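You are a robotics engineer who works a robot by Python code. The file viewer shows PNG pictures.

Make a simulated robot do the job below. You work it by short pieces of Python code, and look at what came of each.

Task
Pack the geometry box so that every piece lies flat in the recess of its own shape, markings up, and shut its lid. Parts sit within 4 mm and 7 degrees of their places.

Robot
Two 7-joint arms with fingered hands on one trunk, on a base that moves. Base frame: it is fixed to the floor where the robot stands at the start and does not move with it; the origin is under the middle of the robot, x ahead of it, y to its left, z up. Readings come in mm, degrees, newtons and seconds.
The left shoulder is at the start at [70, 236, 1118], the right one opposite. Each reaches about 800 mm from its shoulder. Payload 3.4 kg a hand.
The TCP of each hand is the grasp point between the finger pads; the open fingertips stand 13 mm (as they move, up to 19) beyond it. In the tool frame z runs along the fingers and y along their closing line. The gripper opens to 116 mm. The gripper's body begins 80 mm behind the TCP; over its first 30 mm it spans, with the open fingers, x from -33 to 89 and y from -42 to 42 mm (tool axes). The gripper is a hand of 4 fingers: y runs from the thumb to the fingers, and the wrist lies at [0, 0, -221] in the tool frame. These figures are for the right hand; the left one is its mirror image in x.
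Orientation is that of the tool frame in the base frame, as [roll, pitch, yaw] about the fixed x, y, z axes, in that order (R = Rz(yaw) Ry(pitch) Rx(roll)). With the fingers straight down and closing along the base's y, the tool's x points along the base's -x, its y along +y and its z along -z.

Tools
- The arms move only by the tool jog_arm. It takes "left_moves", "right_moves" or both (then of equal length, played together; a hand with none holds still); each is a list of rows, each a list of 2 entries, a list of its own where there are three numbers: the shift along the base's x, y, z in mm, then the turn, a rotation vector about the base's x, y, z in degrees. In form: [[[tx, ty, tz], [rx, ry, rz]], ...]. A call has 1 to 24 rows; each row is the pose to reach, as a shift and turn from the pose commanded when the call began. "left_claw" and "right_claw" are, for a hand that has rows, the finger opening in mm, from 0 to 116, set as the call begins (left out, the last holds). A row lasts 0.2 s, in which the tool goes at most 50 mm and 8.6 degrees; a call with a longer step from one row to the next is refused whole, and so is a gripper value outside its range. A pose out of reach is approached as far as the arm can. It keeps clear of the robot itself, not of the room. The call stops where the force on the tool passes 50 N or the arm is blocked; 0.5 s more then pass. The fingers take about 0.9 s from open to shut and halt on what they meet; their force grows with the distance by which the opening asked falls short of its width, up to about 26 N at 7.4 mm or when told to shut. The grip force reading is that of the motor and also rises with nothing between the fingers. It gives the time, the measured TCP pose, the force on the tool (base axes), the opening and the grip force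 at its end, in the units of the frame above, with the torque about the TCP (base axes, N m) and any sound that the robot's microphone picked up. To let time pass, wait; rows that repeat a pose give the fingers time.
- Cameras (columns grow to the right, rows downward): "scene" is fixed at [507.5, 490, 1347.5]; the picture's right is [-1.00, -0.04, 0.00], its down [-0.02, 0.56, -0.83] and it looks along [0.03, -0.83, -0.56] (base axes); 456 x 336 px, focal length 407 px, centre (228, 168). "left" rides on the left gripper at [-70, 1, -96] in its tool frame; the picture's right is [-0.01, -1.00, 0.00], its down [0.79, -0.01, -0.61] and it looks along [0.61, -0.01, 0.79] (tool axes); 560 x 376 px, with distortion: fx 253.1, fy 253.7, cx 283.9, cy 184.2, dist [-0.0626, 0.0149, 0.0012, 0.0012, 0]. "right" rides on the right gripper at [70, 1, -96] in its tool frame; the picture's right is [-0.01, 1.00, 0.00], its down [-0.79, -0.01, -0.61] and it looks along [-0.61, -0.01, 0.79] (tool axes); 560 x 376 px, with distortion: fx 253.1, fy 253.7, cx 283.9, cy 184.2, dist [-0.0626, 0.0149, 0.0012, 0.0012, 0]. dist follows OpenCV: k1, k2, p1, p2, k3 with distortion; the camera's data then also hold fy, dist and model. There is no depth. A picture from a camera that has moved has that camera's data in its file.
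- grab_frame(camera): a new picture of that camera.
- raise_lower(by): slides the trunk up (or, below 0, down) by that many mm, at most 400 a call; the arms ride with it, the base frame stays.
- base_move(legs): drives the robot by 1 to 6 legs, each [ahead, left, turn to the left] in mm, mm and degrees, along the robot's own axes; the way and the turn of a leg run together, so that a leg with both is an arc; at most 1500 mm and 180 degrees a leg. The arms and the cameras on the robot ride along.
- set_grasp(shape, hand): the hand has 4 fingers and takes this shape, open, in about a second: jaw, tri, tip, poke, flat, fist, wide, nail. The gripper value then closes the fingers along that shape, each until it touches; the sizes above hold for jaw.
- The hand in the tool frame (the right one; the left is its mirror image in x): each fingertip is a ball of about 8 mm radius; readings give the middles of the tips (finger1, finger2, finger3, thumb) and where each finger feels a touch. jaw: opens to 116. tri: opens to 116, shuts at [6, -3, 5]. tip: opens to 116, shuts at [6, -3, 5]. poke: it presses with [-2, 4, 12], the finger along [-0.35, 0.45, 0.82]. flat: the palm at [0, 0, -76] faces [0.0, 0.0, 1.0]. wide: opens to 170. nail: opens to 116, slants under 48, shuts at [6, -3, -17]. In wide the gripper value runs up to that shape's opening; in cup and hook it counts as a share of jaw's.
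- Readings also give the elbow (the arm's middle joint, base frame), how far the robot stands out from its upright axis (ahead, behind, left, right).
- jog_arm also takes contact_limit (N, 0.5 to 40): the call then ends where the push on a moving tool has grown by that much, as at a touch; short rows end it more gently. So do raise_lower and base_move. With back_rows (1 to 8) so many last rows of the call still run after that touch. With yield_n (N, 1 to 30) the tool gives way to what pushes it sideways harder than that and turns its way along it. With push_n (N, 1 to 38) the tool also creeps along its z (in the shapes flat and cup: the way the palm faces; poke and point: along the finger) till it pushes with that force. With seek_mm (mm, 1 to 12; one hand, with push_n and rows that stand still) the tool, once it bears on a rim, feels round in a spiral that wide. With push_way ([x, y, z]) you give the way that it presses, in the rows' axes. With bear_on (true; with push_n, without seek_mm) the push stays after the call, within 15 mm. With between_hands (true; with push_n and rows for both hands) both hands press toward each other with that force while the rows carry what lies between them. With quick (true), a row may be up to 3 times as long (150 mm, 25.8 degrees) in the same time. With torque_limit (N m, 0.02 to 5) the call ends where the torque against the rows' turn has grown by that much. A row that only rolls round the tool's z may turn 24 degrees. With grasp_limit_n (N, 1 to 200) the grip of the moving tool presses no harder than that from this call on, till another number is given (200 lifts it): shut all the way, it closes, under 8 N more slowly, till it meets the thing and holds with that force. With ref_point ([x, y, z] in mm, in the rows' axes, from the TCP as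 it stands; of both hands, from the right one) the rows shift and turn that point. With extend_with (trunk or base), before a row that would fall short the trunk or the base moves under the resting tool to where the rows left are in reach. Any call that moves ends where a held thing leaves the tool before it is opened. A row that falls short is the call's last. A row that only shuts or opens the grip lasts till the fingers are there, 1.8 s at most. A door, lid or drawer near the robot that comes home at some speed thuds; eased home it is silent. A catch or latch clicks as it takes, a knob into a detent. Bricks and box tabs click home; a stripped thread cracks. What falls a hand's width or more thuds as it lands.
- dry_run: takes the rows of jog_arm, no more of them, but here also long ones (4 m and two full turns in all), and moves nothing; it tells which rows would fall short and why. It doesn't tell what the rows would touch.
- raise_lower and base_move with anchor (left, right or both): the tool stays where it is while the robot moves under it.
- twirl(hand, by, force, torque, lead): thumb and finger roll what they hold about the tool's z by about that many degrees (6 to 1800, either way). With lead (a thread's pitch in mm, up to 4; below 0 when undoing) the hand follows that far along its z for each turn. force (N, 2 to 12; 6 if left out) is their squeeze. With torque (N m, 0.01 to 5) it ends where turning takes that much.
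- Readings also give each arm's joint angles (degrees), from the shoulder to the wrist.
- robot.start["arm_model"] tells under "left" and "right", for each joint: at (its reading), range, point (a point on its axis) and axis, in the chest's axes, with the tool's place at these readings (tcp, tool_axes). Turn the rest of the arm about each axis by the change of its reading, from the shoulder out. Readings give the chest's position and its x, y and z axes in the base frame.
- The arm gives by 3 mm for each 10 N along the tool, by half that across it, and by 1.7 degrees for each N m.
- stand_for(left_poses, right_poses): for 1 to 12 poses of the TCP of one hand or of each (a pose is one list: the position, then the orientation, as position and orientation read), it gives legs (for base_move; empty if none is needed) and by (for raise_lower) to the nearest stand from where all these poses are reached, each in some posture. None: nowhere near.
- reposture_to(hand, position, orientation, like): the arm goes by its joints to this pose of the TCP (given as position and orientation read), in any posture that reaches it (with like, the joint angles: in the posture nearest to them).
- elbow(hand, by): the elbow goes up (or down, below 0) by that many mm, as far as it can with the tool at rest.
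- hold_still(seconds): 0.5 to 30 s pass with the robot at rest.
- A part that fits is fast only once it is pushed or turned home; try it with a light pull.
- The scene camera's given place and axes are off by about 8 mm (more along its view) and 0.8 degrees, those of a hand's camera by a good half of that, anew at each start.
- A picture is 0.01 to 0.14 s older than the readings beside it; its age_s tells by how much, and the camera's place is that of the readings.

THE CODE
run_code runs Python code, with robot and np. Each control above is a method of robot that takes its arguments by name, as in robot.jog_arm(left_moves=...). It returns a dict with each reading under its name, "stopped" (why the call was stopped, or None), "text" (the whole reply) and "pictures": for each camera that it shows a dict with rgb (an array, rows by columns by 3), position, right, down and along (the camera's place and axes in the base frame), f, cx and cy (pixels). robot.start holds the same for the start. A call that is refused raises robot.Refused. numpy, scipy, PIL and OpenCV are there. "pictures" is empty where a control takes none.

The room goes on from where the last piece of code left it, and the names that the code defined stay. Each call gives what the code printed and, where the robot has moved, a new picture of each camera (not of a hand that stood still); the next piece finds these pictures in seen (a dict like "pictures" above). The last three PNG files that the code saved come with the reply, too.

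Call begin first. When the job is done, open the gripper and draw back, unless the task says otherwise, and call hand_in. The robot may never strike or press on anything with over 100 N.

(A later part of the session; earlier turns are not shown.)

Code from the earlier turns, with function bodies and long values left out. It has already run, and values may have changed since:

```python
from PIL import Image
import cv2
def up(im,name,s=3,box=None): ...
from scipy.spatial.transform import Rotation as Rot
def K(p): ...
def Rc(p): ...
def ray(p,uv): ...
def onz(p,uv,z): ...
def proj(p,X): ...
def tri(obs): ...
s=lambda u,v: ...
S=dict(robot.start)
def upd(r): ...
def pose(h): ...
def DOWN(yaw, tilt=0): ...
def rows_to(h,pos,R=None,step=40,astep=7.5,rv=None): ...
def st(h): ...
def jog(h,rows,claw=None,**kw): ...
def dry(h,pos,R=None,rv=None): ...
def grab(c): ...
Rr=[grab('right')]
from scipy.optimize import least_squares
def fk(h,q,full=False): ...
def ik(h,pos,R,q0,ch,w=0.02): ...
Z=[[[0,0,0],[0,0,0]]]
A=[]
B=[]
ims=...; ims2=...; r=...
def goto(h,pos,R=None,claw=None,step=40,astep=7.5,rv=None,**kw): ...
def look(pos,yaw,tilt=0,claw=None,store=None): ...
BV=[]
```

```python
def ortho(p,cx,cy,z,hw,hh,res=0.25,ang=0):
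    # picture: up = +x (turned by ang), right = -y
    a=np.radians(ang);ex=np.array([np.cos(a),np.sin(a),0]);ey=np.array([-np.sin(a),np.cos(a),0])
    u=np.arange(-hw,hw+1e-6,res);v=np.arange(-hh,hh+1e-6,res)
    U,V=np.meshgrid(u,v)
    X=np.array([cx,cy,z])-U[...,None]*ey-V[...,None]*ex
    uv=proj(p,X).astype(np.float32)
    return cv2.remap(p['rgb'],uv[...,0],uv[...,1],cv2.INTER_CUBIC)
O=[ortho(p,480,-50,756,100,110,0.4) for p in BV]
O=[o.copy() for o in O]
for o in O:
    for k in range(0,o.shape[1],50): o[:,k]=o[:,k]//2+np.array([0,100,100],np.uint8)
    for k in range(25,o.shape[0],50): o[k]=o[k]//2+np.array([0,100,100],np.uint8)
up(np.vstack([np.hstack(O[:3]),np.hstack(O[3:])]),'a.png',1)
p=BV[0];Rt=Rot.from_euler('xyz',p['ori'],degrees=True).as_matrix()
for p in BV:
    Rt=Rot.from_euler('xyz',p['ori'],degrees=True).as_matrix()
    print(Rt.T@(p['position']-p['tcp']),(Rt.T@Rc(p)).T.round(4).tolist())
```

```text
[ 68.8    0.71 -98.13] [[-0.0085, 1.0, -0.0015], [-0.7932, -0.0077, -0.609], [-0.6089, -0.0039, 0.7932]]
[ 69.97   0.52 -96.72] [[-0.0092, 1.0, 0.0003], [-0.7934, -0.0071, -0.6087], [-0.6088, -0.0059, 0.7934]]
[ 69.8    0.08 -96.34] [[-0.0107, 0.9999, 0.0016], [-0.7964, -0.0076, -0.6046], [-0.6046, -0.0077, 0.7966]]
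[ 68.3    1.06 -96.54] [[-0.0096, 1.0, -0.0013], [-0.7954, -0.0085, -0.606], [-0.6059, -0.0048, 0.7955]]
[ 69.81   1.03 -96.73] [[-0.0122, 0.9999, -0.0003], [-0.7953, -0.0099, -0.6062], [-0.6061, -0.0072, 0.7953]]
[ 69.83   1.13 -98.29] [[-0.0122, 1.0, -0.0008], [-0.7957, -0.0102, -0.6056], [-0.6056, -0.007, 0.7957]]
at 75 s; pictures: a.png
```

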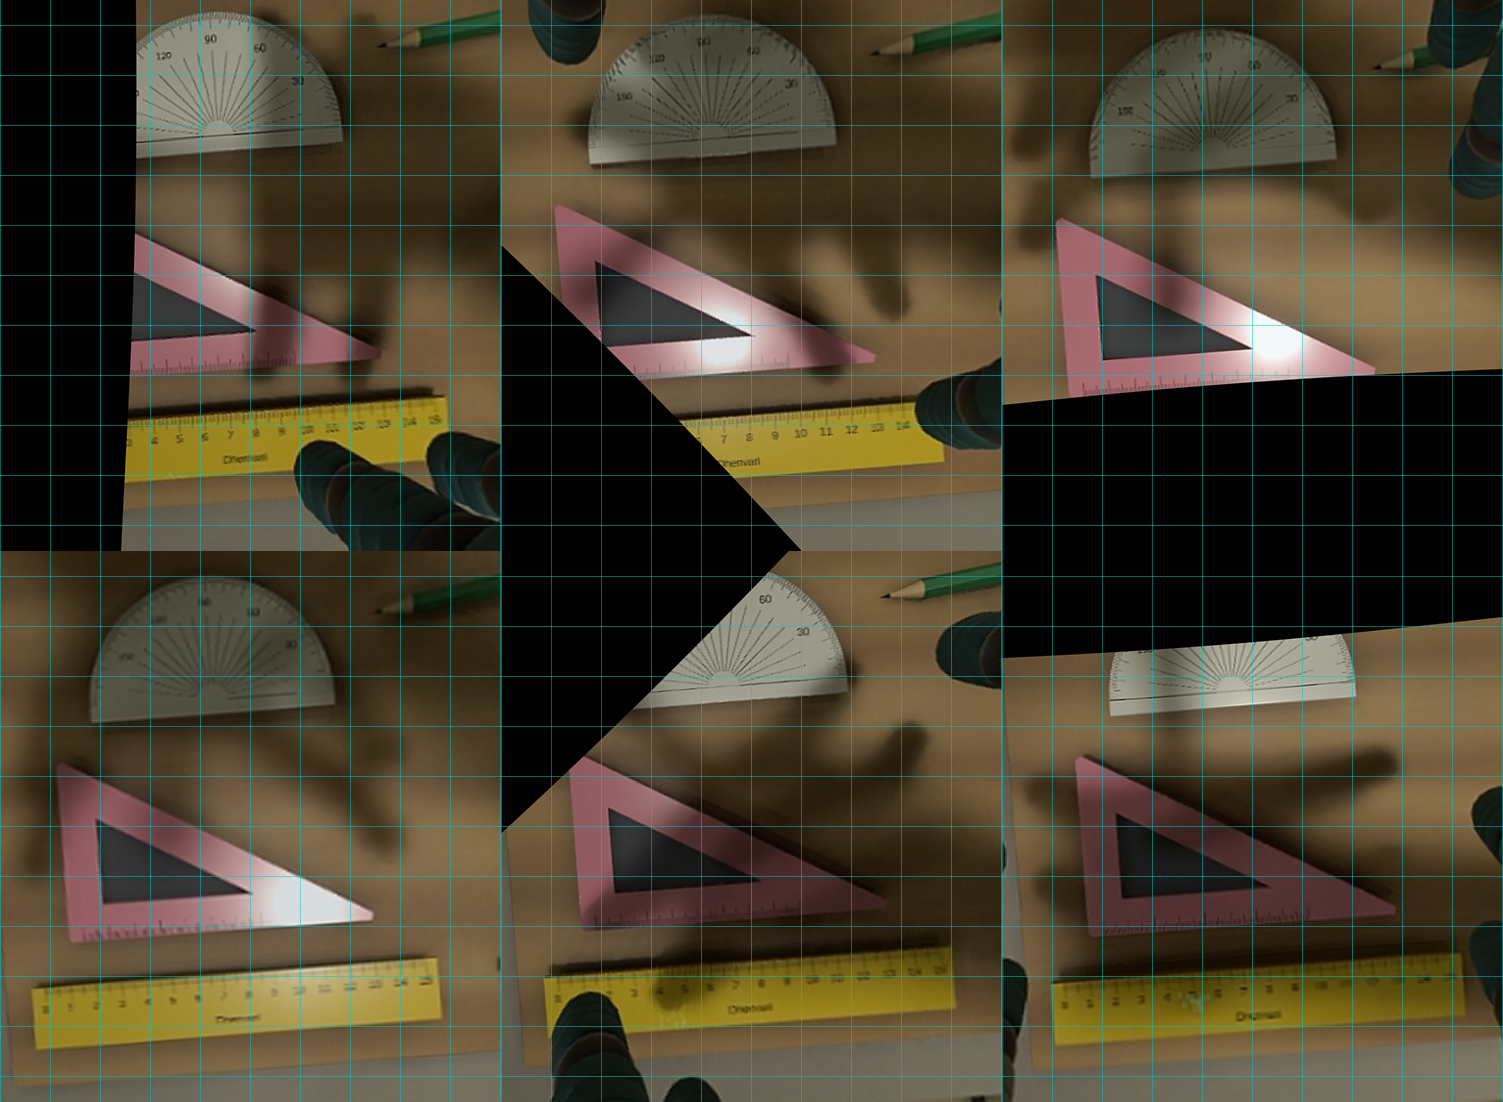

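```python
def o2w(u,v,cx=480,cy=-50,hw=100,hh=110,res=0.4): return np.array([cx+hh-v*res,cy+hw-u*res,756.])
CAL=np.zeros(6)
def cal(p,c=None,mode=0):
    c=CAL if c is None else c
    q=dict(p);R=Rc(p);U,_,Vt=np.linalg.svd(R);R=U@Vt
    q['position']=np.array(p['position'])+R@c[:3]
    R=R@Rot.from_rotvec(c[3:],degrees=True).as_matrix()
    q['right'],q['down'],q['along']=R.T
    return q
def hp(im,s=8):
    g=np.log(im.astype(np.float32).mean(2)+8);return cv2.GaussianBlur(g,(0,0),1.2)-cv2.GaussianBlur(g,(0,0),s)
feats=[(0,o2w(298,81)),(0,o2w(260,47)),(0,o2w(211,39)),(0,o2w(164,55)),(0,o2w(218,128)),(0,o2w(245,458)),(0,o2w(308,431)),(0,o2w(256,434)),(0,o2w(180,440)),(0,o2w(245,328)),(1,o2w(123,96)),(2,o2w(101,277)),(2,o2w(104,356)),(0,o2w(340,140)),(2,o2w(92,175)),(0,o2w(386,45))]
def visible(p,X,m=8):
    uv=proj(p,X[None])[0];return m<uv[0]<560-m and m<uv[1]<376-m
def match(views,feats,Xs,c,srch=10,ps=7,thr=0.6):
    obs=[]
    for j,(ref,_) in enumerate(feats):
        X=Xs[j];pr=cal(views[ref],c)
        uv0=proj(views[ref],feats[j][1][None])[0]
        X0=onz(pr,uv0,X[2]);obs.append((j,ref,uv0,1))
        T=hp(ortho(pr,*X0,ps+8,ps+8))[32:-32,32:-32]
        for i,p in enumerate(views):
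            if i==ref: continue
            pc=cal(p,c)
            if not visible(pc,X0,12):continue
            I=hp(ortho(pc,*X0,ps+srch+8,ps+srch+8))[32:-32,32:-32]
            m=cv2.matchTemplate(I,T,cv2.TM_CCOEFF_NORMED);a,b=np.unravel_index(m.argmax(),m.shape)
            if m.max()<thr or a in(0,m.shape[0]-1) or b in (0,m.shape[1]-1):continue
            da=(m[a-1,b]-m[a+1,b])/(2*(m[a-1,b]-2*m[a,b]+m[a+1,b]));db=(m[a,b-1]-m[a,b+1])/(2*(m[a,b-1]-2*m[a,b]+m[a,b+1]))
            Xm=X0+np.array([srch-(a+da)*.25,srch-(b+db)*.25,0])
            obs.append((j,i,proj(pc,Xm[None])[0],m.max()))
    return obs
def ba(views,obs,Xs,c,pose_sig=None):
    n=len(Xs);nv=len(views)
    def f(x,ret=False):
        c=x[:6];X=x[6:6+3*n].reshape(n,3)
        vs=[cal(p,c) for p in views]
        ex=[]
        if pose_sig:
            d=x[6+3*n:].reshape(nv,6);vs=[cal(v,dd) for v,dd in zip(vs,d)];ex=(d/np.array([pose_sig[0]]*3+[pose_sig[1]]*3)).ravel()*0.3
        r=np.concatenate([proj(vs[i],X[j][None])[0]-uv for j,i,uv,_ in obs])
        if ret:return r.reshape(-1,2)
        return np.r_[r,c[:3]/5*.3,c[3:]/.5*.3,(X[:,2]-Xs[:,2])*.01,ex]
    x0=np.r_[c,Xs.ravel(),np.zeros(6*nv if pose_sig else 0)]
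    s_=least_squares(f,x0,loss='soft_l1',f_scale=0.5)
    r=f(s_.x,True)
    return s_.x[:6],s_.x[6:6+3*n].reshape(n,3),r,s_.x[6+3*n:].reshape(-1,6)
Xs=np.array([f[1] for f in feats]);c=np.zeros(6)
for it,sr in enumerate([10,5,3]):
    obs=match(BV,feats,Xs,c,sr)
    c,Xs,r,_=ba(BV,obs,Xs,c)
    print(len(obs),c,np.median(np.abs(r)),np.sqrt((r**2).mean()))
print(Xs)
for i in range(6): print(i,np.array([rr for rr,o in zip(r,obs) if o[1]==i]).round(1).tolist())
```

```text
69 [-3.22 -2.65  5.92 -0.44 -0.05 -0.52] 0.44292108027192967 1.682721847521964
67 [-3.7  -3.34  6.69 -0.52  0.04 -0.37] 0.40476830792466956 0.7958254860847247
67 [-3.63 -3.38  6.73 -0.52  0.02 -0.38] 0.406296287886839 0.7894529534949908
[[ 554.25  -69.8   747.  ]
 [ 565.15  -54.28  753.2 ]
 [ 568.45  -35.27  752.64]
 [ 561.77  -16.9   753.07]
 [ 534.83  -37.68  750.44]
 [ 404.2   -49.35  751.35]
 [ 417.18  -73.56  756.  ]
 [ 413.42  -53.53  750.43]
 [ 410.2   -23.56  748.89]
 [ 454.92  -49.04  748.22]
 [ 547.     -3.67  752.72]
 [ 481.92    5.61  748.9 ]
 [ 449.44    4.83  746.02]
 [ 530.75  -86.78  747.27]
 [ 523.      9.42  748.89]
 [ 571.58 -107.87  740.23]]
0 [[0.2, -1.6], [-0.2, -0.5], [0.0, -0.4], [-0.1, -0.7], [1.0, -1.5], [-0.2, -0.9], [-0.0, 0.0], [0.1, -1.3], [0.1, -1.1], [0.2, -1.5], [0.4, -1.6], [-0.1, -1.7]]
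1 [[-0.9, -2.3], [-1.2, -0.2], [-1.5, -0.1], [-1.4, -0.1], [-0.2, -0.4], [-0.3, -0.1], [-0.2, -1.5], [-1.0, -0.3], [-0.3, -0.9], [-0.6, -1.9], [-0.6, -0.6], [-0.5, -2.1]]
2 [[0.0, 0.6], [-0.4, 1.4], [-0.4, 1.3], [-0.6, 1.2], [0.3, 2.0], [-0.1, 1.3], [-0.3, 1.8], [-0.4, 0.7], [0.0, 1.0], [-0.6, 1.9], [0.2, 0.7]]
3 [[0.1, 0.1], [0.1, 0.4], [0.3, -0.1], [0.1, 0.2], [0.3, -0.1], [0.2, 0.1], [0.1, -0.2], [-0.1, -0.4], [0.7, 0.1], [0.6, 0.1], [1.0, -1.4], [-0.1, -0.1], [0.4, 0.3], [-0.2, 0.3]]
4 [[0.5, 0.7], [1.3, 0.6], [0.8, 0.8], [0.8, 0.7], [1.1, 0.8], [1.0, 1.4], [0.3, 0.5], [-0.1, 0.6], [0.5, 0.7], [0.4, 0.6]]
5 [[-0.0, 0.2], [0.2, -0.4], [0.0, -0.2], [0.7, 0.1], [-0.5, -0.1], [-0.2, -0.2], [-0.1, 0.1], [-0.1, 0.1]]
at 75 s; pictures: none, as the robot has not moved
```

```python
mt=np.mean([Rot.from_euler('xyz',p['ori'],degrees=True).inv().apply(p['position']-p['tcp']) for p in BV+Rr],0)
mR=Rot.from_matrix([Rot.from_euler('xyz',p['ori'],degrees=True).as_matrix().T@Rc(p) for p in BV+Rr]).mean()
print(mt,mR.as_matrix().T)
def viaTCP(p,w=1):
    q=dict(p);Rt=Rot.from_euler('xyz',p['ori'],degrees=True)
    q['position']=w*(p['tcp']+Rt.apply(mt))+(1-w)*p['position']
    Ra=Rt*mR;Rb=Rot.from_matrix(Rc(p));R=(Rb*Rot.from_rotvec(w*(Rb.inv()*Ra).as_rotvec())).as_matrix()
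    q['right'],q['down'],q['along']=R.T;return q
for w in (0,.5,1):
    V=[viaTCP(p,w) for p in BV]
    c1,X1,r,_=ba(V,obs,Xs,c);print(w,c1,np.sqrt((r**2).mean()),X1[:,2].mean())
    c1,X1,r,d=ba(V,obs,Xs,c,(0.6,0.12));print('  ',c1,np.sqrt((r**2).mean()),X1[:,2].round(1));print(d)
```

```text
[ 69.33   0.62 -96.77] [[-0.01  1.   -0.  ]
 [-0.8  -0.01 -0.61]
 [-0.61 -0.01  0.8 ]]
0 [-3.63 -3.38  6.74 -0.52  0.02 -0.38] 0.7894553070927222 749.701799441292
   [-2.32 -0.02  5.46 -0.   -0.34 -0.37] 0.1254988270150389 [756.2 756.  755.1 755.7 755.8 757.3 756.  756.1 756.  755.8 755.2 756.6 757.  755.9 755.3 748.4]
[[-0.16 -0.83 -0.35  0.09 -0.02 -0.03]
 [-0.33 -0.41  0.54  0.04 -0.05 -0.01]
 [-0.28  0.46  0.58 -0.08 -0.07  0.02]
 [ 0.25  0.   -0.32 -0.    0.05  0.02]
 [ 0.32  0.51 -0.26 -0.04  0.05 -0.  ]
 [ 0.16  0.14 -0.02 -0.01  0.02 -0.02]]
0.5 [-4.07 -1.63  5.   -0.33  0.31 -0.76] 0.6094273751223768 753.5006904653419
   [-2.45  0.4   3.98  0.01 -0.24 -0.51] 0.1267387605534437 [756.2 756.1 755.3 755.9 756.  757.3 756.  756.1 756.  755.9 755.5 756.9 757.1 755.9 755.7 748.3]
[[ 0.01 -0.24 -0.44  0.04  0.02 -0.05]
 [-0.33 -0.57  0.58  0.05 -0.04 -0.03]
 [-0.42  0.13  0.86 -0.04 -0.08  0.02]
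 [ 0.42  0.05 -0.22 -0.01  0.08  0.01]
 [ 0.24  0.27 -0.12 -0.02  0.02  0.02]
 [ 0.04  0.31 -0.39 -0.01  0.   -0.  ]]
1 [-4.43  1.39  2.03  0.05  0.6  -1.15] 0.5455028022201617 759.3191035393614
   [-2.55  0.88  2.49  0.03 -0.14 -0.67] 0.12962520834760072 [756.4 756.3 755.6 756.3 756.4 757.4 756.  756.2 756.2 756.  755.9 757.3 757.4 756.1 756.2 748.2]
[[ 0.18  0.28 -0.56 -0.01  0.05 -0.08]
 [-0.31 -0.74  0.6   0.05 -0.03 -0.05]
 [-0.55 -0.19  1.13 -0.   -0.09  0.02]
 [ 0.6   0.1  -0.1  -0.02  0.11  0.01]
 [ 0.15  0.   -0.01  0.   -0.01  0.05]
 [-0.1   0.48 -0.8  -0.01 -0.03  0.02]]
at 75 s; pictures: none, as the robot has not moved
```

```python
def lookat(T,yaw,tilt,roll,dist,store,up_=14):
    # aim so that T lies up_ degrees above the optical axis
    R=DOWN(yaw,tilt)*Rot.from_euler('x',roll,degrees=True)
    dcam=mR.apply([0,-np.sin(np.radians(up_)),np.cos(np.radians(up_))])
    pos=np.array(T)-R.apply(dcam)*dist-R.apply(mt)
    low=min((pos+R.apply([a,b,13]))[2] for a in(-27,27) for b in(-74,74))
    assert low>785,low
    goto('right',pos,R);upd(robot.hold_still(seconds=0.5));p=grab('right');store.append(p);print(p['tcp'],p['ori'],round(low))
T=[510,-35,756]
for a in [(20,-5,0,190),(50,25,0,170),(70,0,15,200),(100,-10,0,200),(100,25,-15,190),(130,5,-20,210),(160,30,0,170),(190,-10,0,200),(190,10,20,200),(220,10,0,170),(250,0,0,180),(270,20,0,170)]:
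    try: lookat(T,*a,BV)
    except AssertionError as e: print('skip',a,e)
print(S['right_joint angles'])
```

```text
[519.2 -30.7 835.8] [180.    5.   19.6] 818
[494.3 -57.2 807.6] [179.9 -24.9  50.3] 786
[536.9 -35.4 841.3] [-165.2   -0.1   69.9] 808
[505.1 -10.4 837.8] [-179.8   10.    99.9] 822
[494.4 -62.3 825.1] [164.8 -24.7 100.1] 786
[480.3 -51.7 849.7] [160.   -5.  130.1] 807
skip (160, 30, 0, 170) 781.6160741883803
[485.1 -39.6 839.1] [-179.9    9.8 -169.9] 822
[510.8  -3.1 837.6] [-159.9   -9.6 -170.2] 796
[519.  -29.4 814.4] [-179.8  -10.2 -140.2] 797
[511.8 -35.7 824.8] [ 179.6    0.  -109.6] 812
[508.8 -12.9 812.8] [-179.9  -20.3  -90. ] 790
[85.9, 11.4, -104.2, 91.1, 82.1, -94.9, -98.9]
at 97 s; pictures: scene, right
```

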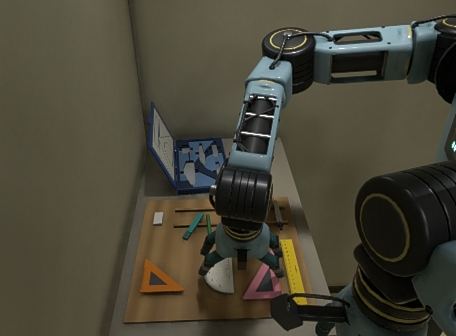

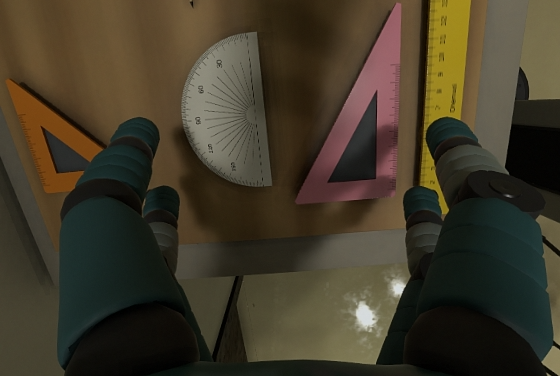

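```python
c=np.array([-2.45,0.4,4,0,-.24,-.5]);Xs[:,2]=756;Xs[-1,2]=749
obs=match(BV,feats,Xs,c,4,thr=0.65)
for w in (0,1,.5):
    V=[viaTCP(p,w) for p in BV]
    c1,X1,r,d=ba(V,obs,Xs,c,(0.6,0.12));print(w,c1,len(obs),np.sqrt((r**2).mean()),np.median(abs(r)),X1[:,2].round(1),d.std(0))
print(X1)
print(np.array([Rot.from_euler('xyz',p['ori'],degrees=True).inv().apply(p['position']-p['tcp']) for p in BV+Rr]).std(0))
```

```text
0 [-2.61  0.19  5.58  0.06 -0.19 -0.39] 210 0.13917308938076084 0.06021689924430973 [755.8 755.8 755.8 755.7 755.8 756.1 756.  755.9 755.9 755.7 755.8 755.9 755.9 755.7 755.4 747.8] [0.31 0.55 0.46 0.05 0.06 0.04]
1 [-2.55  0.25  4.22  0.05 -0.25 -0.21] 210 0.13795779358582605 0.05942867662619733 [755.8 755.9 755.9 755.9 755.9 756.  756.  755.8 755.9 755.7 755.9 755.9 755.8 755.7 755.5 747.8] [0.51 0.41 0.5  0.03 0.06 0.05]
0.5 [-2.58  0.24  4.8   0.05 -0.21 -0.31] 210 0.13766538123513633 0.057920978092951714 [755.9 755.9 755.9 755.9 755.9 756.1 756.  755.9 756.  755.8 755.9 756.  755.9 755.8 755.5 747.8] [0.34 0.32 0.43 0.03 0.05 0.03]
[[ 552.08  -69.07  755.86]
 [ 565.16  -54.16  755.88]
 [ 568.26  -35.18  755.93]
 [ 562.    -16.89  755.86]
 [ 533.7   -38.02  755.93]
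 [ 405.    -49.05  756.12]
 [ 415.67  -73.51  756.  ]
 [ 414.34  -53.19  755.9 ]
 [ 411.87  -23.53  755.96]
 [ 455.83  -48.67  755.75]
 [ 547.15   -4.13  755.9 ]
 [ 482.11    4.25  755.96]
 [ 451.49    2.99  755.9 ]
 [ 529.3   -85.44  755.78]
 [ 522.06    8.11  755.55]
 [ 569.26 -106.43  747.83]]
[0.68 0.57 0.75]
at 97 s; pictures: none, as the robot has not moved
```

```python
CAL=c1.copy()
def fix(p): return cal(viaTCP(p,.5))
def snap(store=None):
    p=fix(grab('right'))
    if store is not None: store.append(p)
    return p
def look(pos,yaw,tilt=0,claw=None,store=None):
    goto('right',pos,DOWN(yaw,tilt),claw)
    upd(robot.hold_still(seconds=0.5))
    p=snap(store);print(p['tcp'],p['ori'],S['right_joint angles'],S['right_elbow']);return p
goto('right',[520,-100,850],DOWN(200,0))
SV=[]
look([640,-170,815],185,0,None,SV)
look([610,-200,815],95,10,None,SV)
look([510,-230,810],185,10,None,SV)
look([470,-275,810],95,10,None,SV)
look([440,-235,810],185,5,None,SV)
look([500,-215,820],140,0,None,SV)
up(np.vstack([np.hstack([p['rgb'] for p in SV[i:i+2]]) for i in (0,2,4)]),'a.png',1.4)
```

```text
[ 640.8 -171.3  815.4] [-179.9   -0.1 -174.7] [81.3, 37.3, -93.0, 76.0, 85.2, -80.4, -56.1] [390.8, -337.5, 1094.1]
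[ 609.7 -198.9  814.3] [-179.9   -9.9   94.7] [79.8, 50.4, -92.0, 85.2, 93.1, -74.6, 28.7] [350.1, -387.2, 1090.3]
[ 510.  -231.   809.9] [ 179.5  -10.1 -174.8] [78.1, 60.2, -93.2, 103.9, 87.4, -85.8, -51.3] [314.7, -417.8, 1093.5]
[ 469.3 -275.6  811. ] [-179.8  -10.    95.2] [71.8, 82.5, -89.7, 117.1, 88.8, -70.5, 28.2] [219.0, -459.7, 1112.0]
[ 441.2 -233.1  809.5] [-179.7   -4.8 -175.4] [71.1, 73.7, -90.1, 125.1, 78.4, -81.7, -42.2] [255.9, -448.7, 1099.7]
[ 499.3 -215.2  819.7] [179.8  -0.1 140.4] [73.8, 66.0, -88.4, 117.0, 78.1, -81.1, 1.5] [291.6, -429.0, 1092.5]
at 119 s; pictures: scene, right, a.png
```

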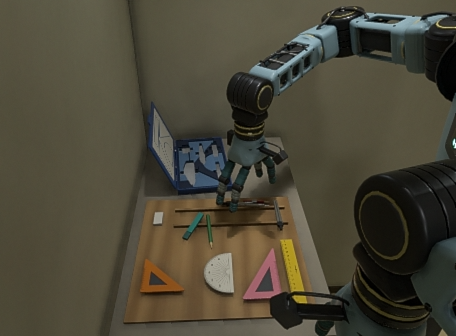

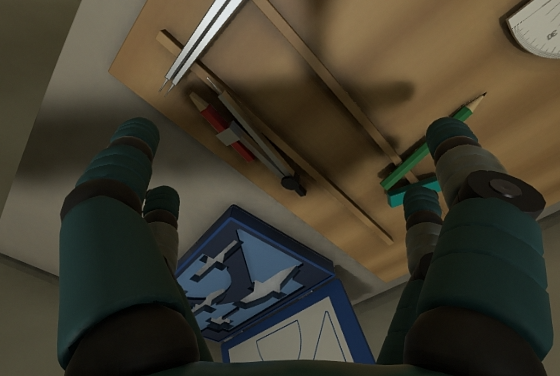

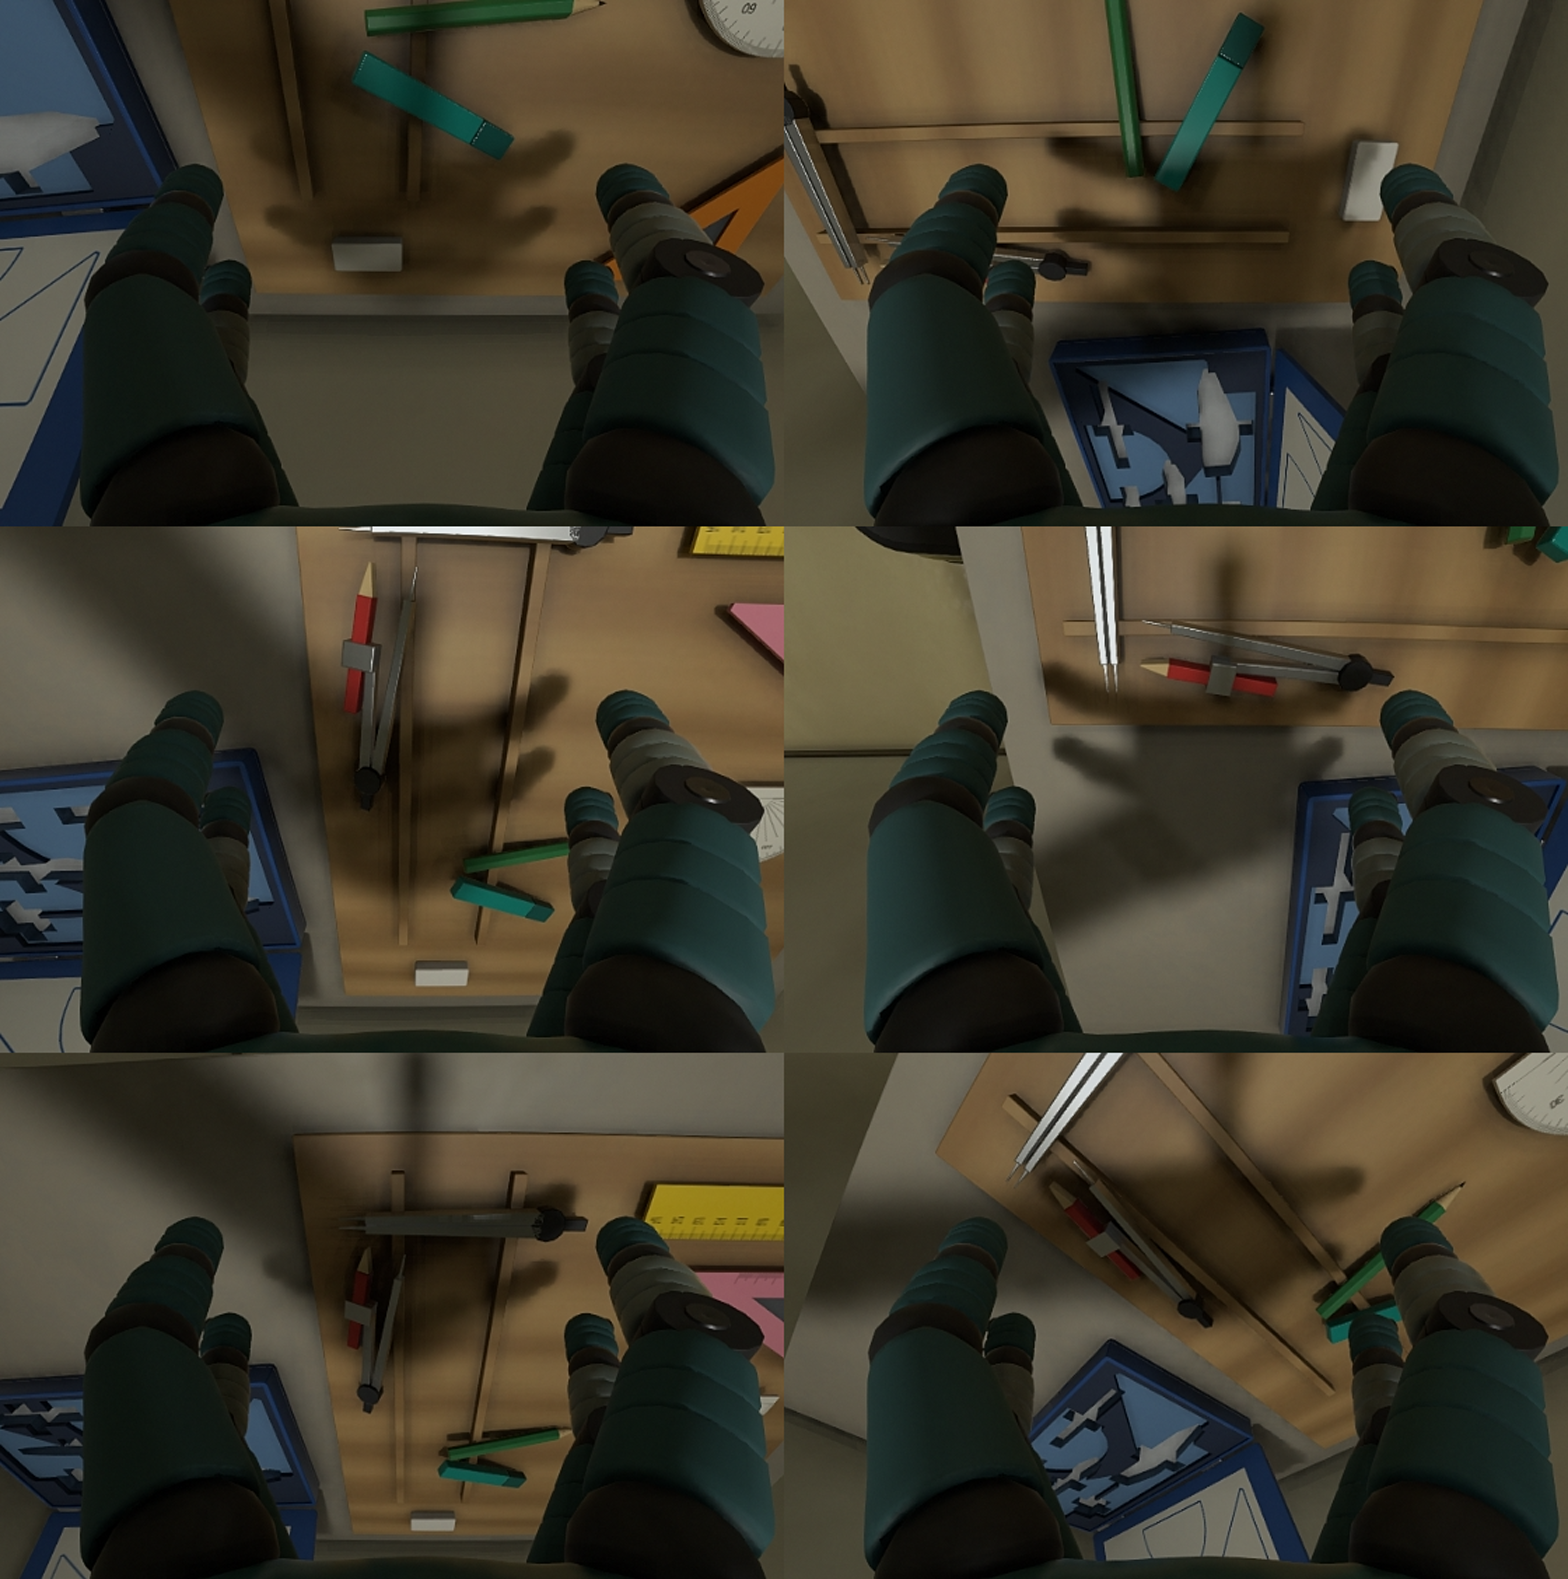

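```python
XV=[]
goto('right',[540,-300,850],DOWN(160,0))
look([625,-360,815],189,8,None,XV)
look([635,-450,815],189,8,None,XV)
look([660,-410,850],189,10,None,XV)
look([590,-440,830],99,10,None,XV)
look([580,-370,820],99,10,None,XV)
look([570,-400,815],189,-15,None,XV)
def gam(im,g=.6): return (255*(im/255.)**g).astype(np.uint8)
up(gam(np.vstack([np.hstack([p['rgb'] for p in XV[i:i+2]]) for i in (0,2,4)])),'a.png',1.4)
```

```text
[ 623.2 -358.3  814.9] [-179.9   -8.  -171. ] [78.2, 49.9, -88.2, 61.2, 87.0, -87.7, -87.6] [353.6, -386.6, 1089.6]
[ 637.7 -451.1  813.3] [-179.9   -8.  -171. ] [78.2, 40.9, -86.0, 28.5, 86.1, -87.5, -111.4] [379.1, -351.3, 1087.8]
[ 661.1 -410.6  850.2] [ 179.7   -9.6 -170.9] [82.8, 31.5, -85.8, 19.3, 84.2, -93.3, -111.3] [402.0, -315.1, 1102.4]
[ 588.3 -441.1  831.3] [-179.8  -10.2   98.7] [75.8, 65.4, -83.8, 61.8, 97.9, -83.8, -13.9] [295.7, -433.2, 1096.4]
[ 578.5 -368.4  817.1] [-179.8  -10.2   98.7] [72.9, 67.3, -83.4, 78.3, 95.7, -79.6, 0.3] [285.2, -435.9, 1091.2]
[ 569.4 -400.   816.8] [-179.8   15.  -170.7] [71.4, 82.1, -86.2, 97.7, 83.2, -61.0, -82.4] [221.8, -458.1, 1109.7]
at 135 s; pictures: scene, right, a.png
```

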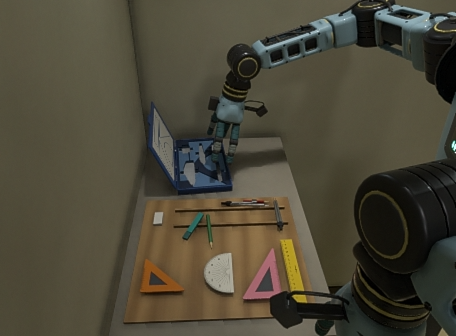

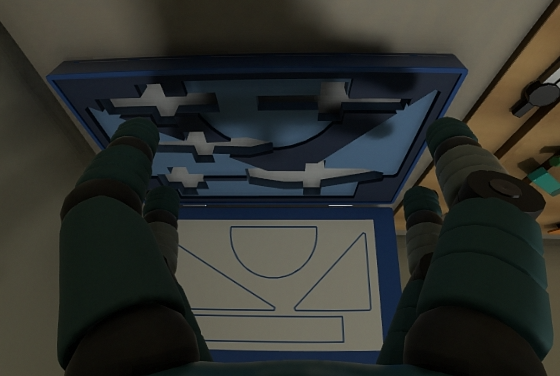

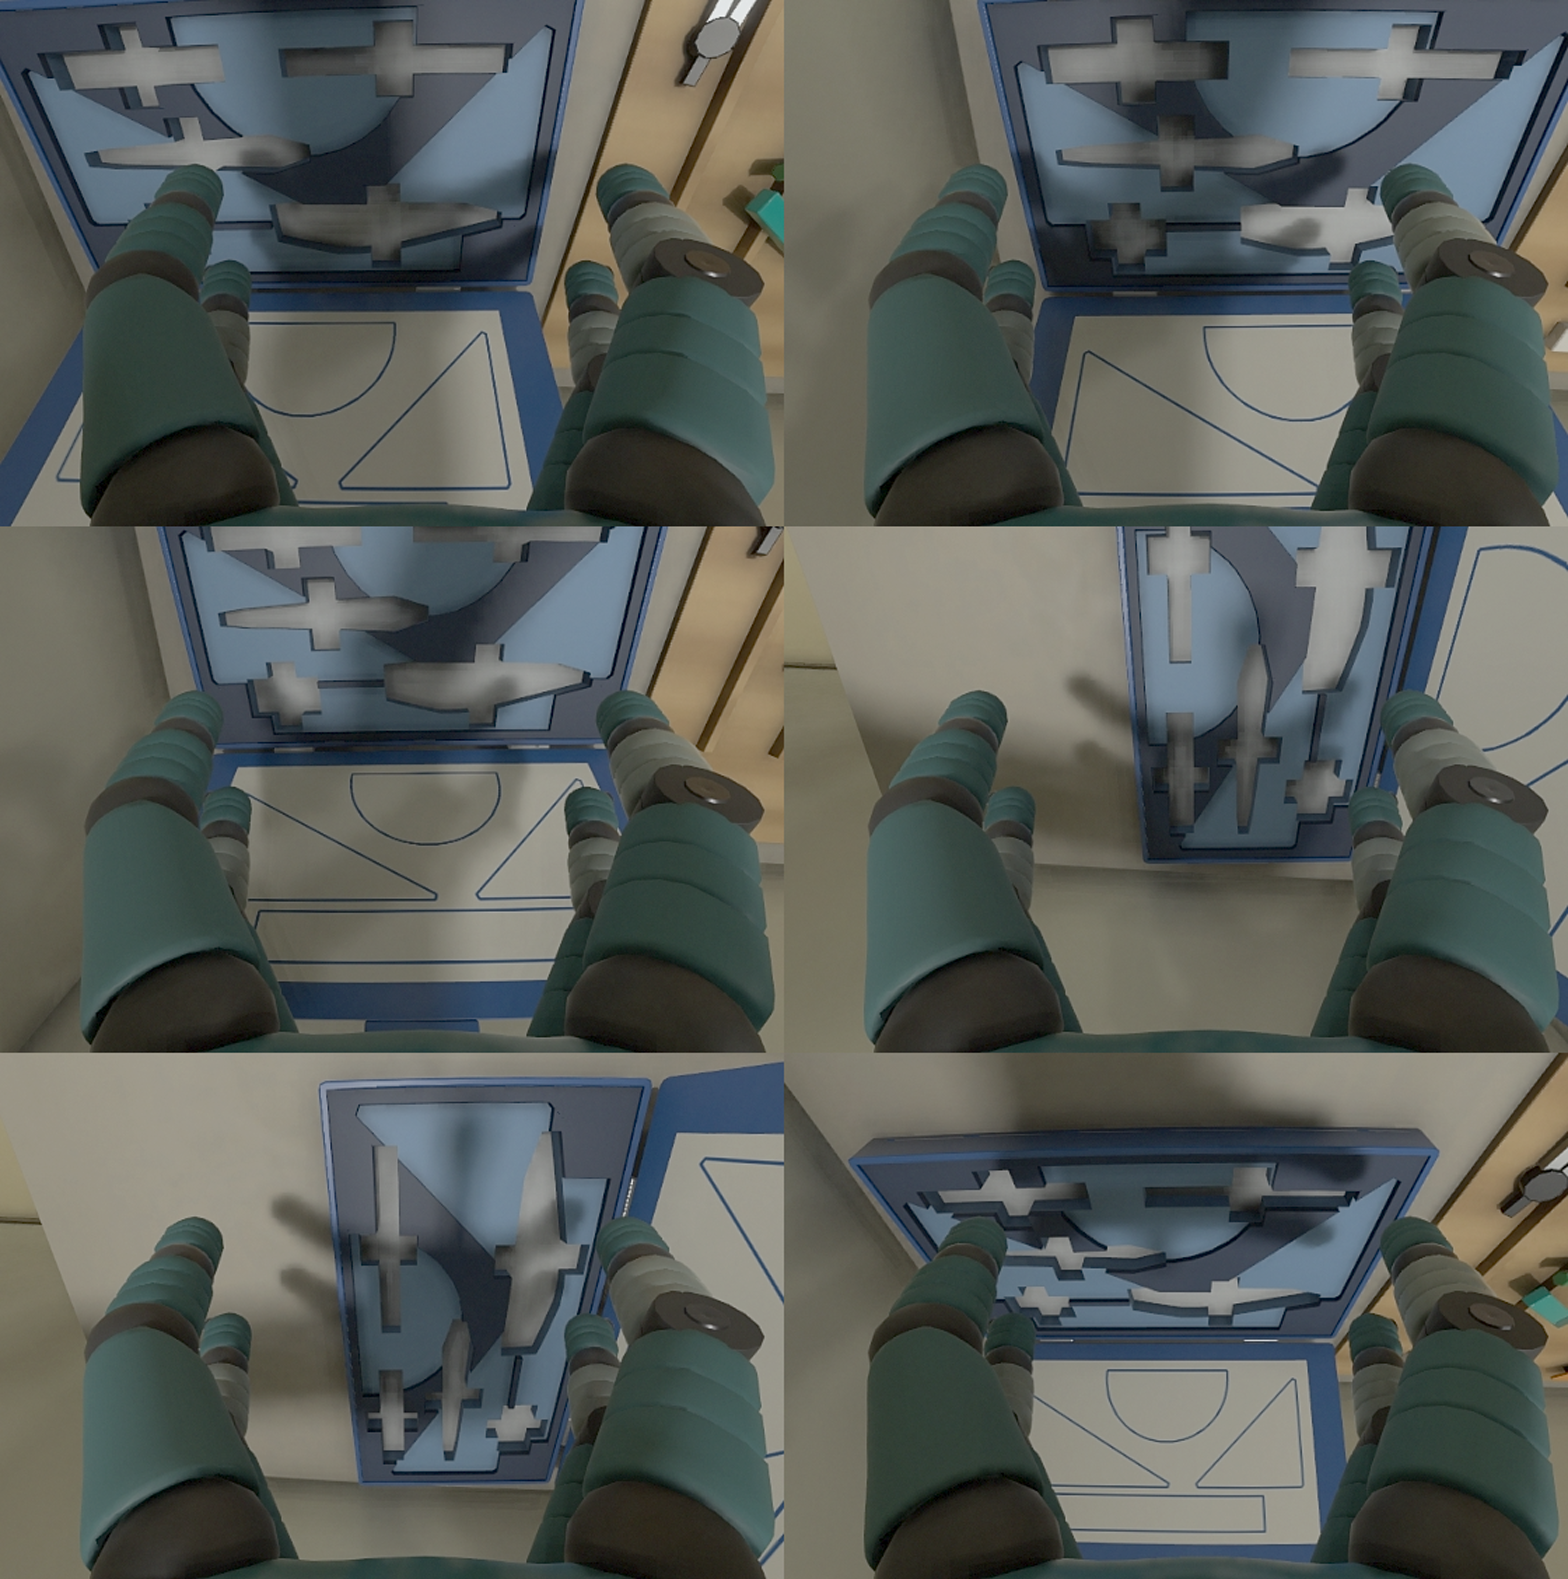

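```python
from PIL import ImageDraw
XV+= [fix(p) for p in Rr[1:4]]
def grid(p,cx,cy,z,hw,hh,res=0.2,ang=0,g=0.6,step=10,polys=(),a0=0,b0=0,lines=True):
    # labels: offsets (a up, b left) from the centre plus a0,b0
    im=Image.fromarray(gam(ortho(p,cx,cy,z,hw,hh,res,ang),g));d=ImageDraw.Draw(im,'RGBA')
    W,H=im.size
    for b in np.arange(np.ceil((b0-hw)/step)*step,b0+hw+.01,step):
        u=(hw-(b-b0))/res
        d.line([(u,0),(u,H if lines else 8)],fill=(255,255,0,45 if lines else 255));d.text((u+2,1),'%g'%b,fill=(255,255,0,255))
    for a in np.arange(np.ceil((a0-hh)/step)*step,a0+hh+.01,step):
        v=(hh-(a-a0))/res
        d.line([(0,v),(W if lines else 8,v)],fill=(255,255,0,45 if lines else 255));d.text((1,v+1),'%g'%a,fill=(255,255,0,255))
    an=np.radians(ang);ex=np.array([np.cos(an),np.sin(an),0]);ey=np.array([-np.sin(an),np.cos(an),0])
    o=np.array(p['position'])
    for poly,col in polys:
        Q=np.array(poly,float);Q=o+(Q-o)*((z-o[2])/(Q[:,2]-o[2]))[:,None]-[cx,cy,z]
        pts=[((hw-q@ey)/res,(hh-q@ex)/res) for q in Q]
        d.line(pts+pts[:1],fill=col,width=1)
    return np.array(im)
def save(im,n): Image.fromarray(im).save(n)
BX=np.array([615.,-412.]);BA=8.7
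save(np.vstack([grid(XV[i],*BX,762,130,78,0.16,BA) for i in (0,)]),'a.png')
save(np.vstack([grid(XV[i],*BX,762,130,78,0.16,BA) for i in (1,)]),'b.png')
save(np.vstack([grid(XV[i],*BX,762,130,78,0.16,BA) for i in (4,)]),'c.png')
```

```text
at 135 s; pictures: a.png, b.png, c.png
```

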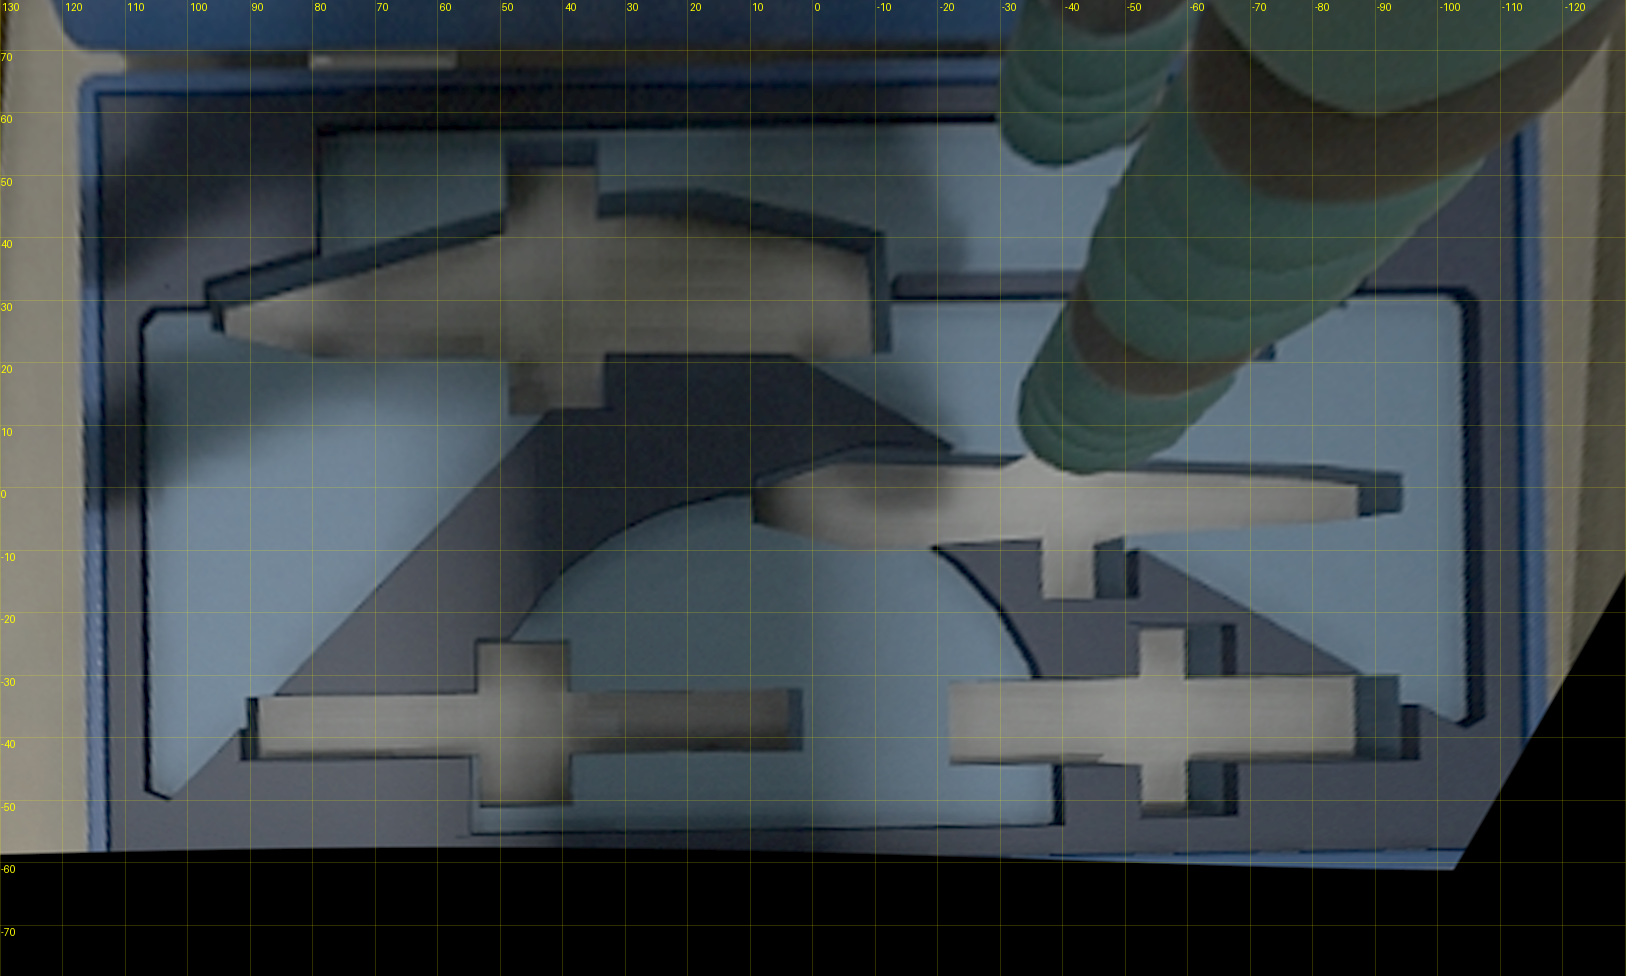

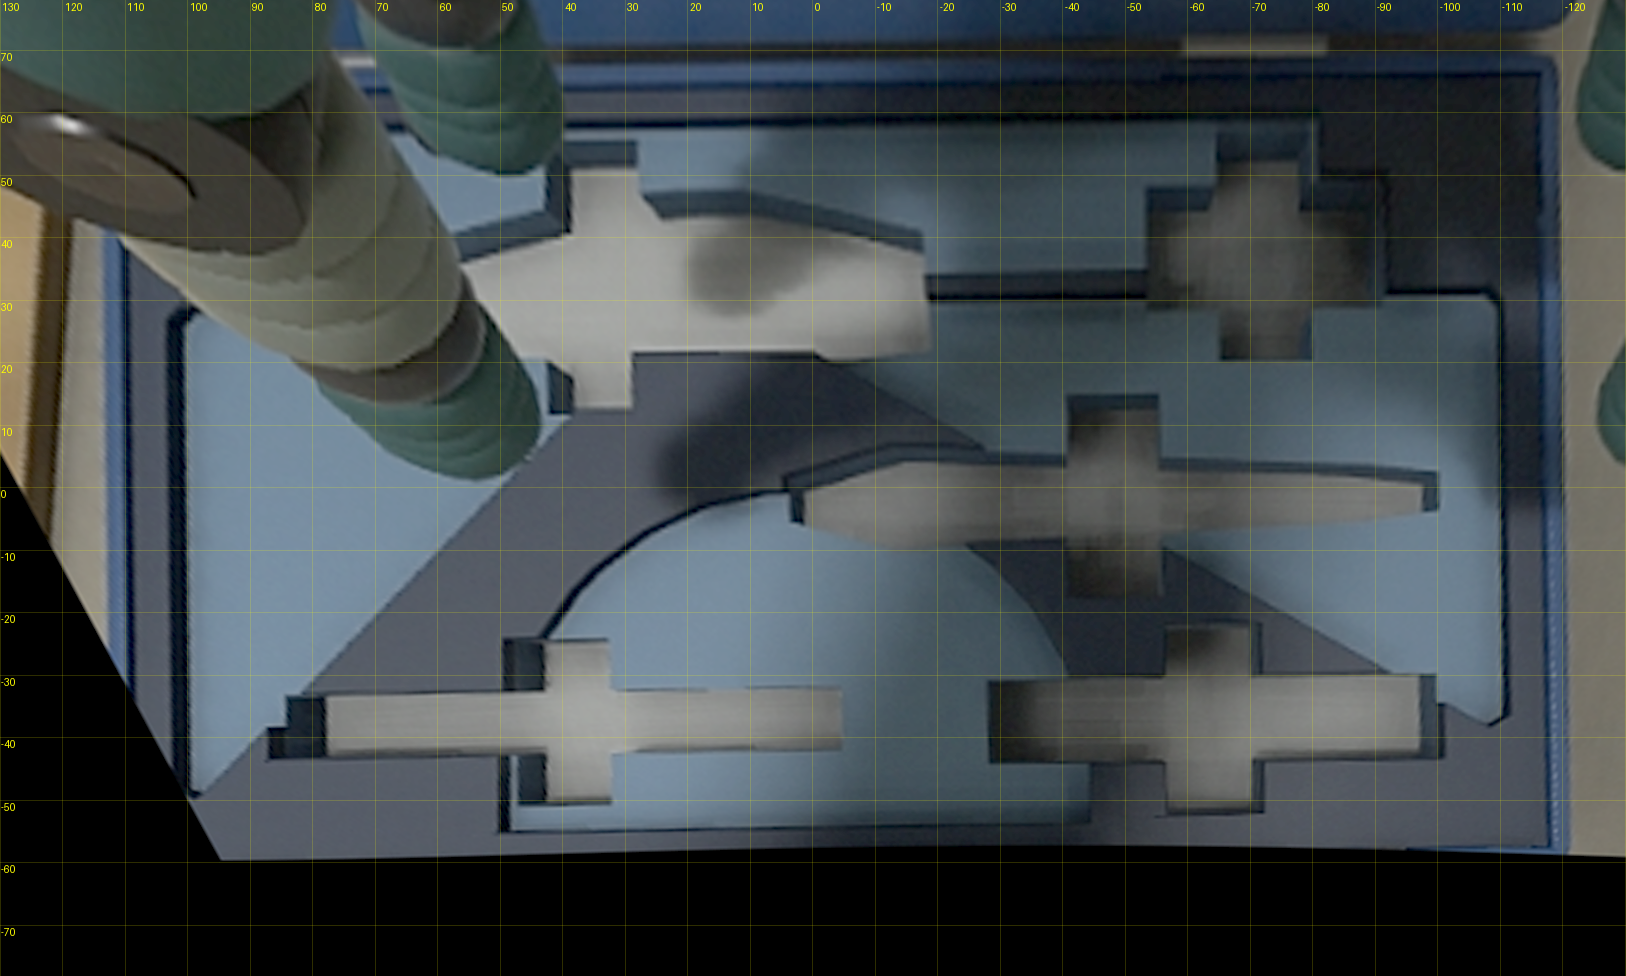

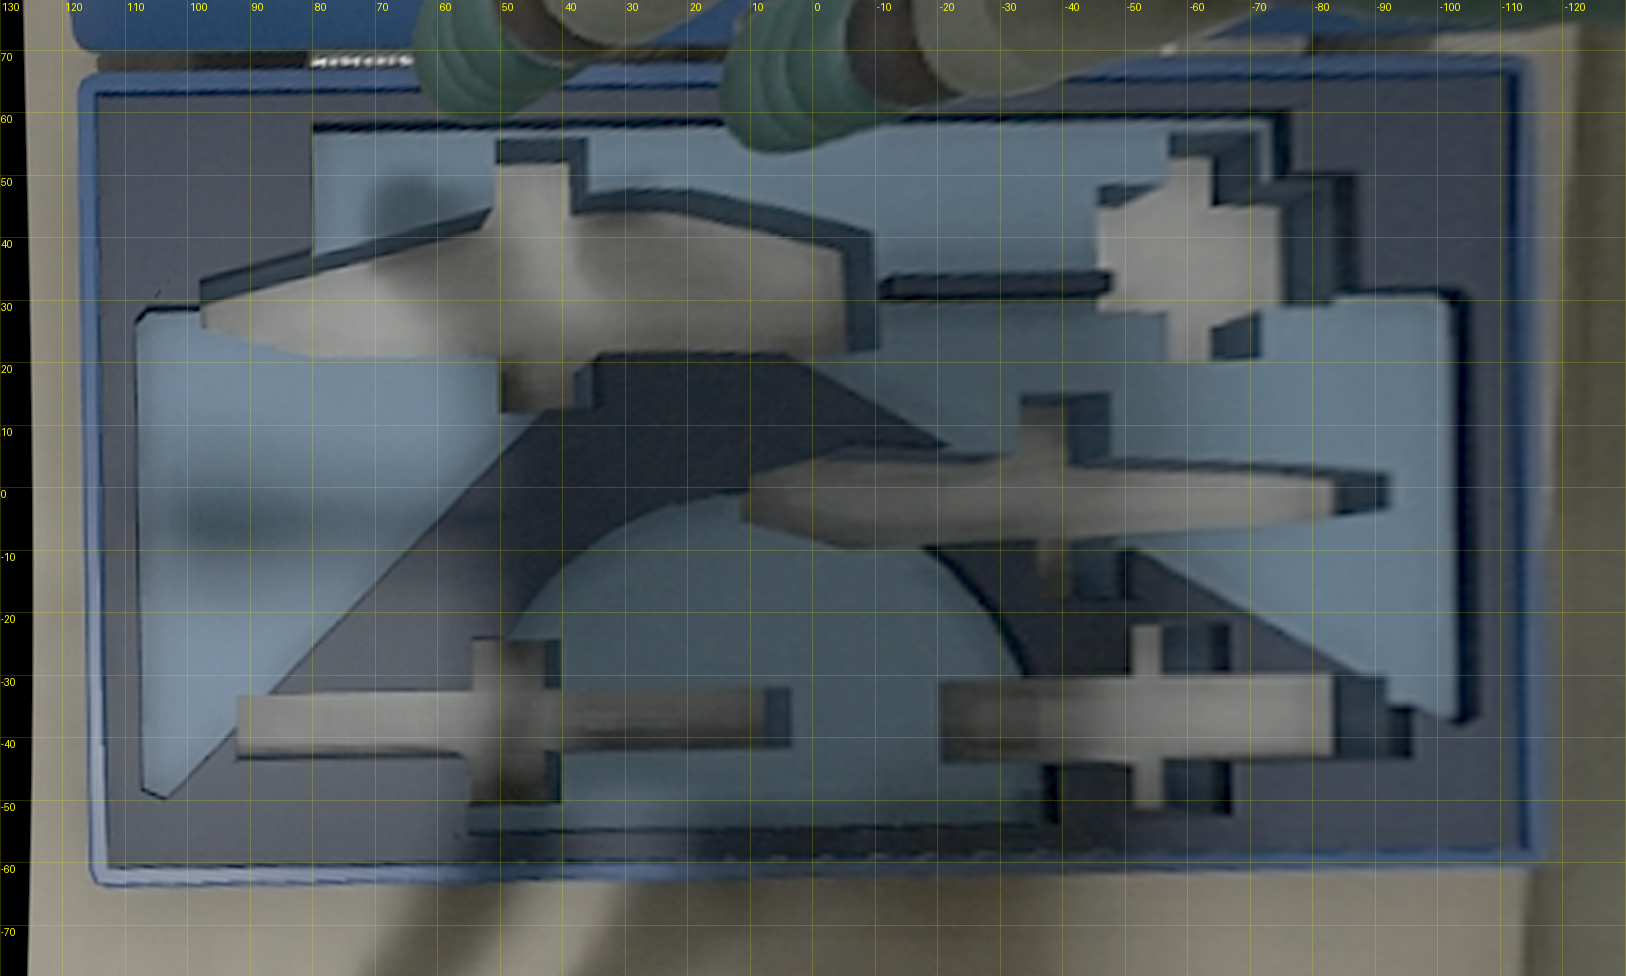

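```python
def g2w(u,v,cx,cy,z,hw,hh,res,ang):
    an=np.radians(ang);ex=np.array([np.cos(an),np.sin(an),0]);ey=np.array([-np.sin(an),np.cos(an),0])
    return np.array([cx,cy,z])+(hh-v*res)*ex+(hw-u*res)*ey
def tg(lst):
    X,r=tri([(XV[i],proj(XV[i],g2w(u,v,*BX,762,130,78,.16,BA)[None])[0]) for i,u,v in lst]);return X,np.abs(r).max()
for n,l in [('blue1',[(0,802,688),(1,842,687),(4,791,688)]),('blue2',[(0,949,682),(1,988,681),(4,939,683)]),('blue3',[(0,1402,473),(1,1439,472),(4,1390,473)]),('dark',[(0,955,448),(1,987,447),(4,948,446)]),('dark2',[(0,1419,759),(1,1445,758),(4,1412,757)]),('dark3',[(0,241,760),(1,267,760),(4,236,759)]),('floor',[(0,1355,678),(1,1420,676),(4,1333,676)]),('floor2',[(0,1358,485),(1,1423,484),(4,1333,481)]),('rim',[(1,1558,58),(4,1530,58)]),('hinge',[(0,457,61),(4,412,61)])]:
    print(n,*tg(l))
up(gam(XV[2]['rgb']),'a.png',3);up(gam(XV[5]['rgb']),'b.png',3);up(gam(Rr[0]['rgb']),'c.png',3)
```

```text
blue1 [ 583.82 -418.74  752.08] 1.0
blue2 [ 588.53 -443.23  752.37] 1.0
blue3 [ 635.29 -513.72  752.4 ] 0.6
dark [ 627.49 -437.34  754.35] 0.8
dark2 [ 587.53 -520.98  755.46] 0.5
dark3 [ 557.67 -327.29  756.4 ] 1.0
floor [ 601.23 -518.6   743.95] 0.9
floor2 [ 635.58 -514.1   743.46] 0.5
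rim [ 704.68 -521.44  756.88] 0.2
hinge [ 691.02 -341.38  735.01] 0.9
at 135 s; pictures: a.png, b.png, c.png
```

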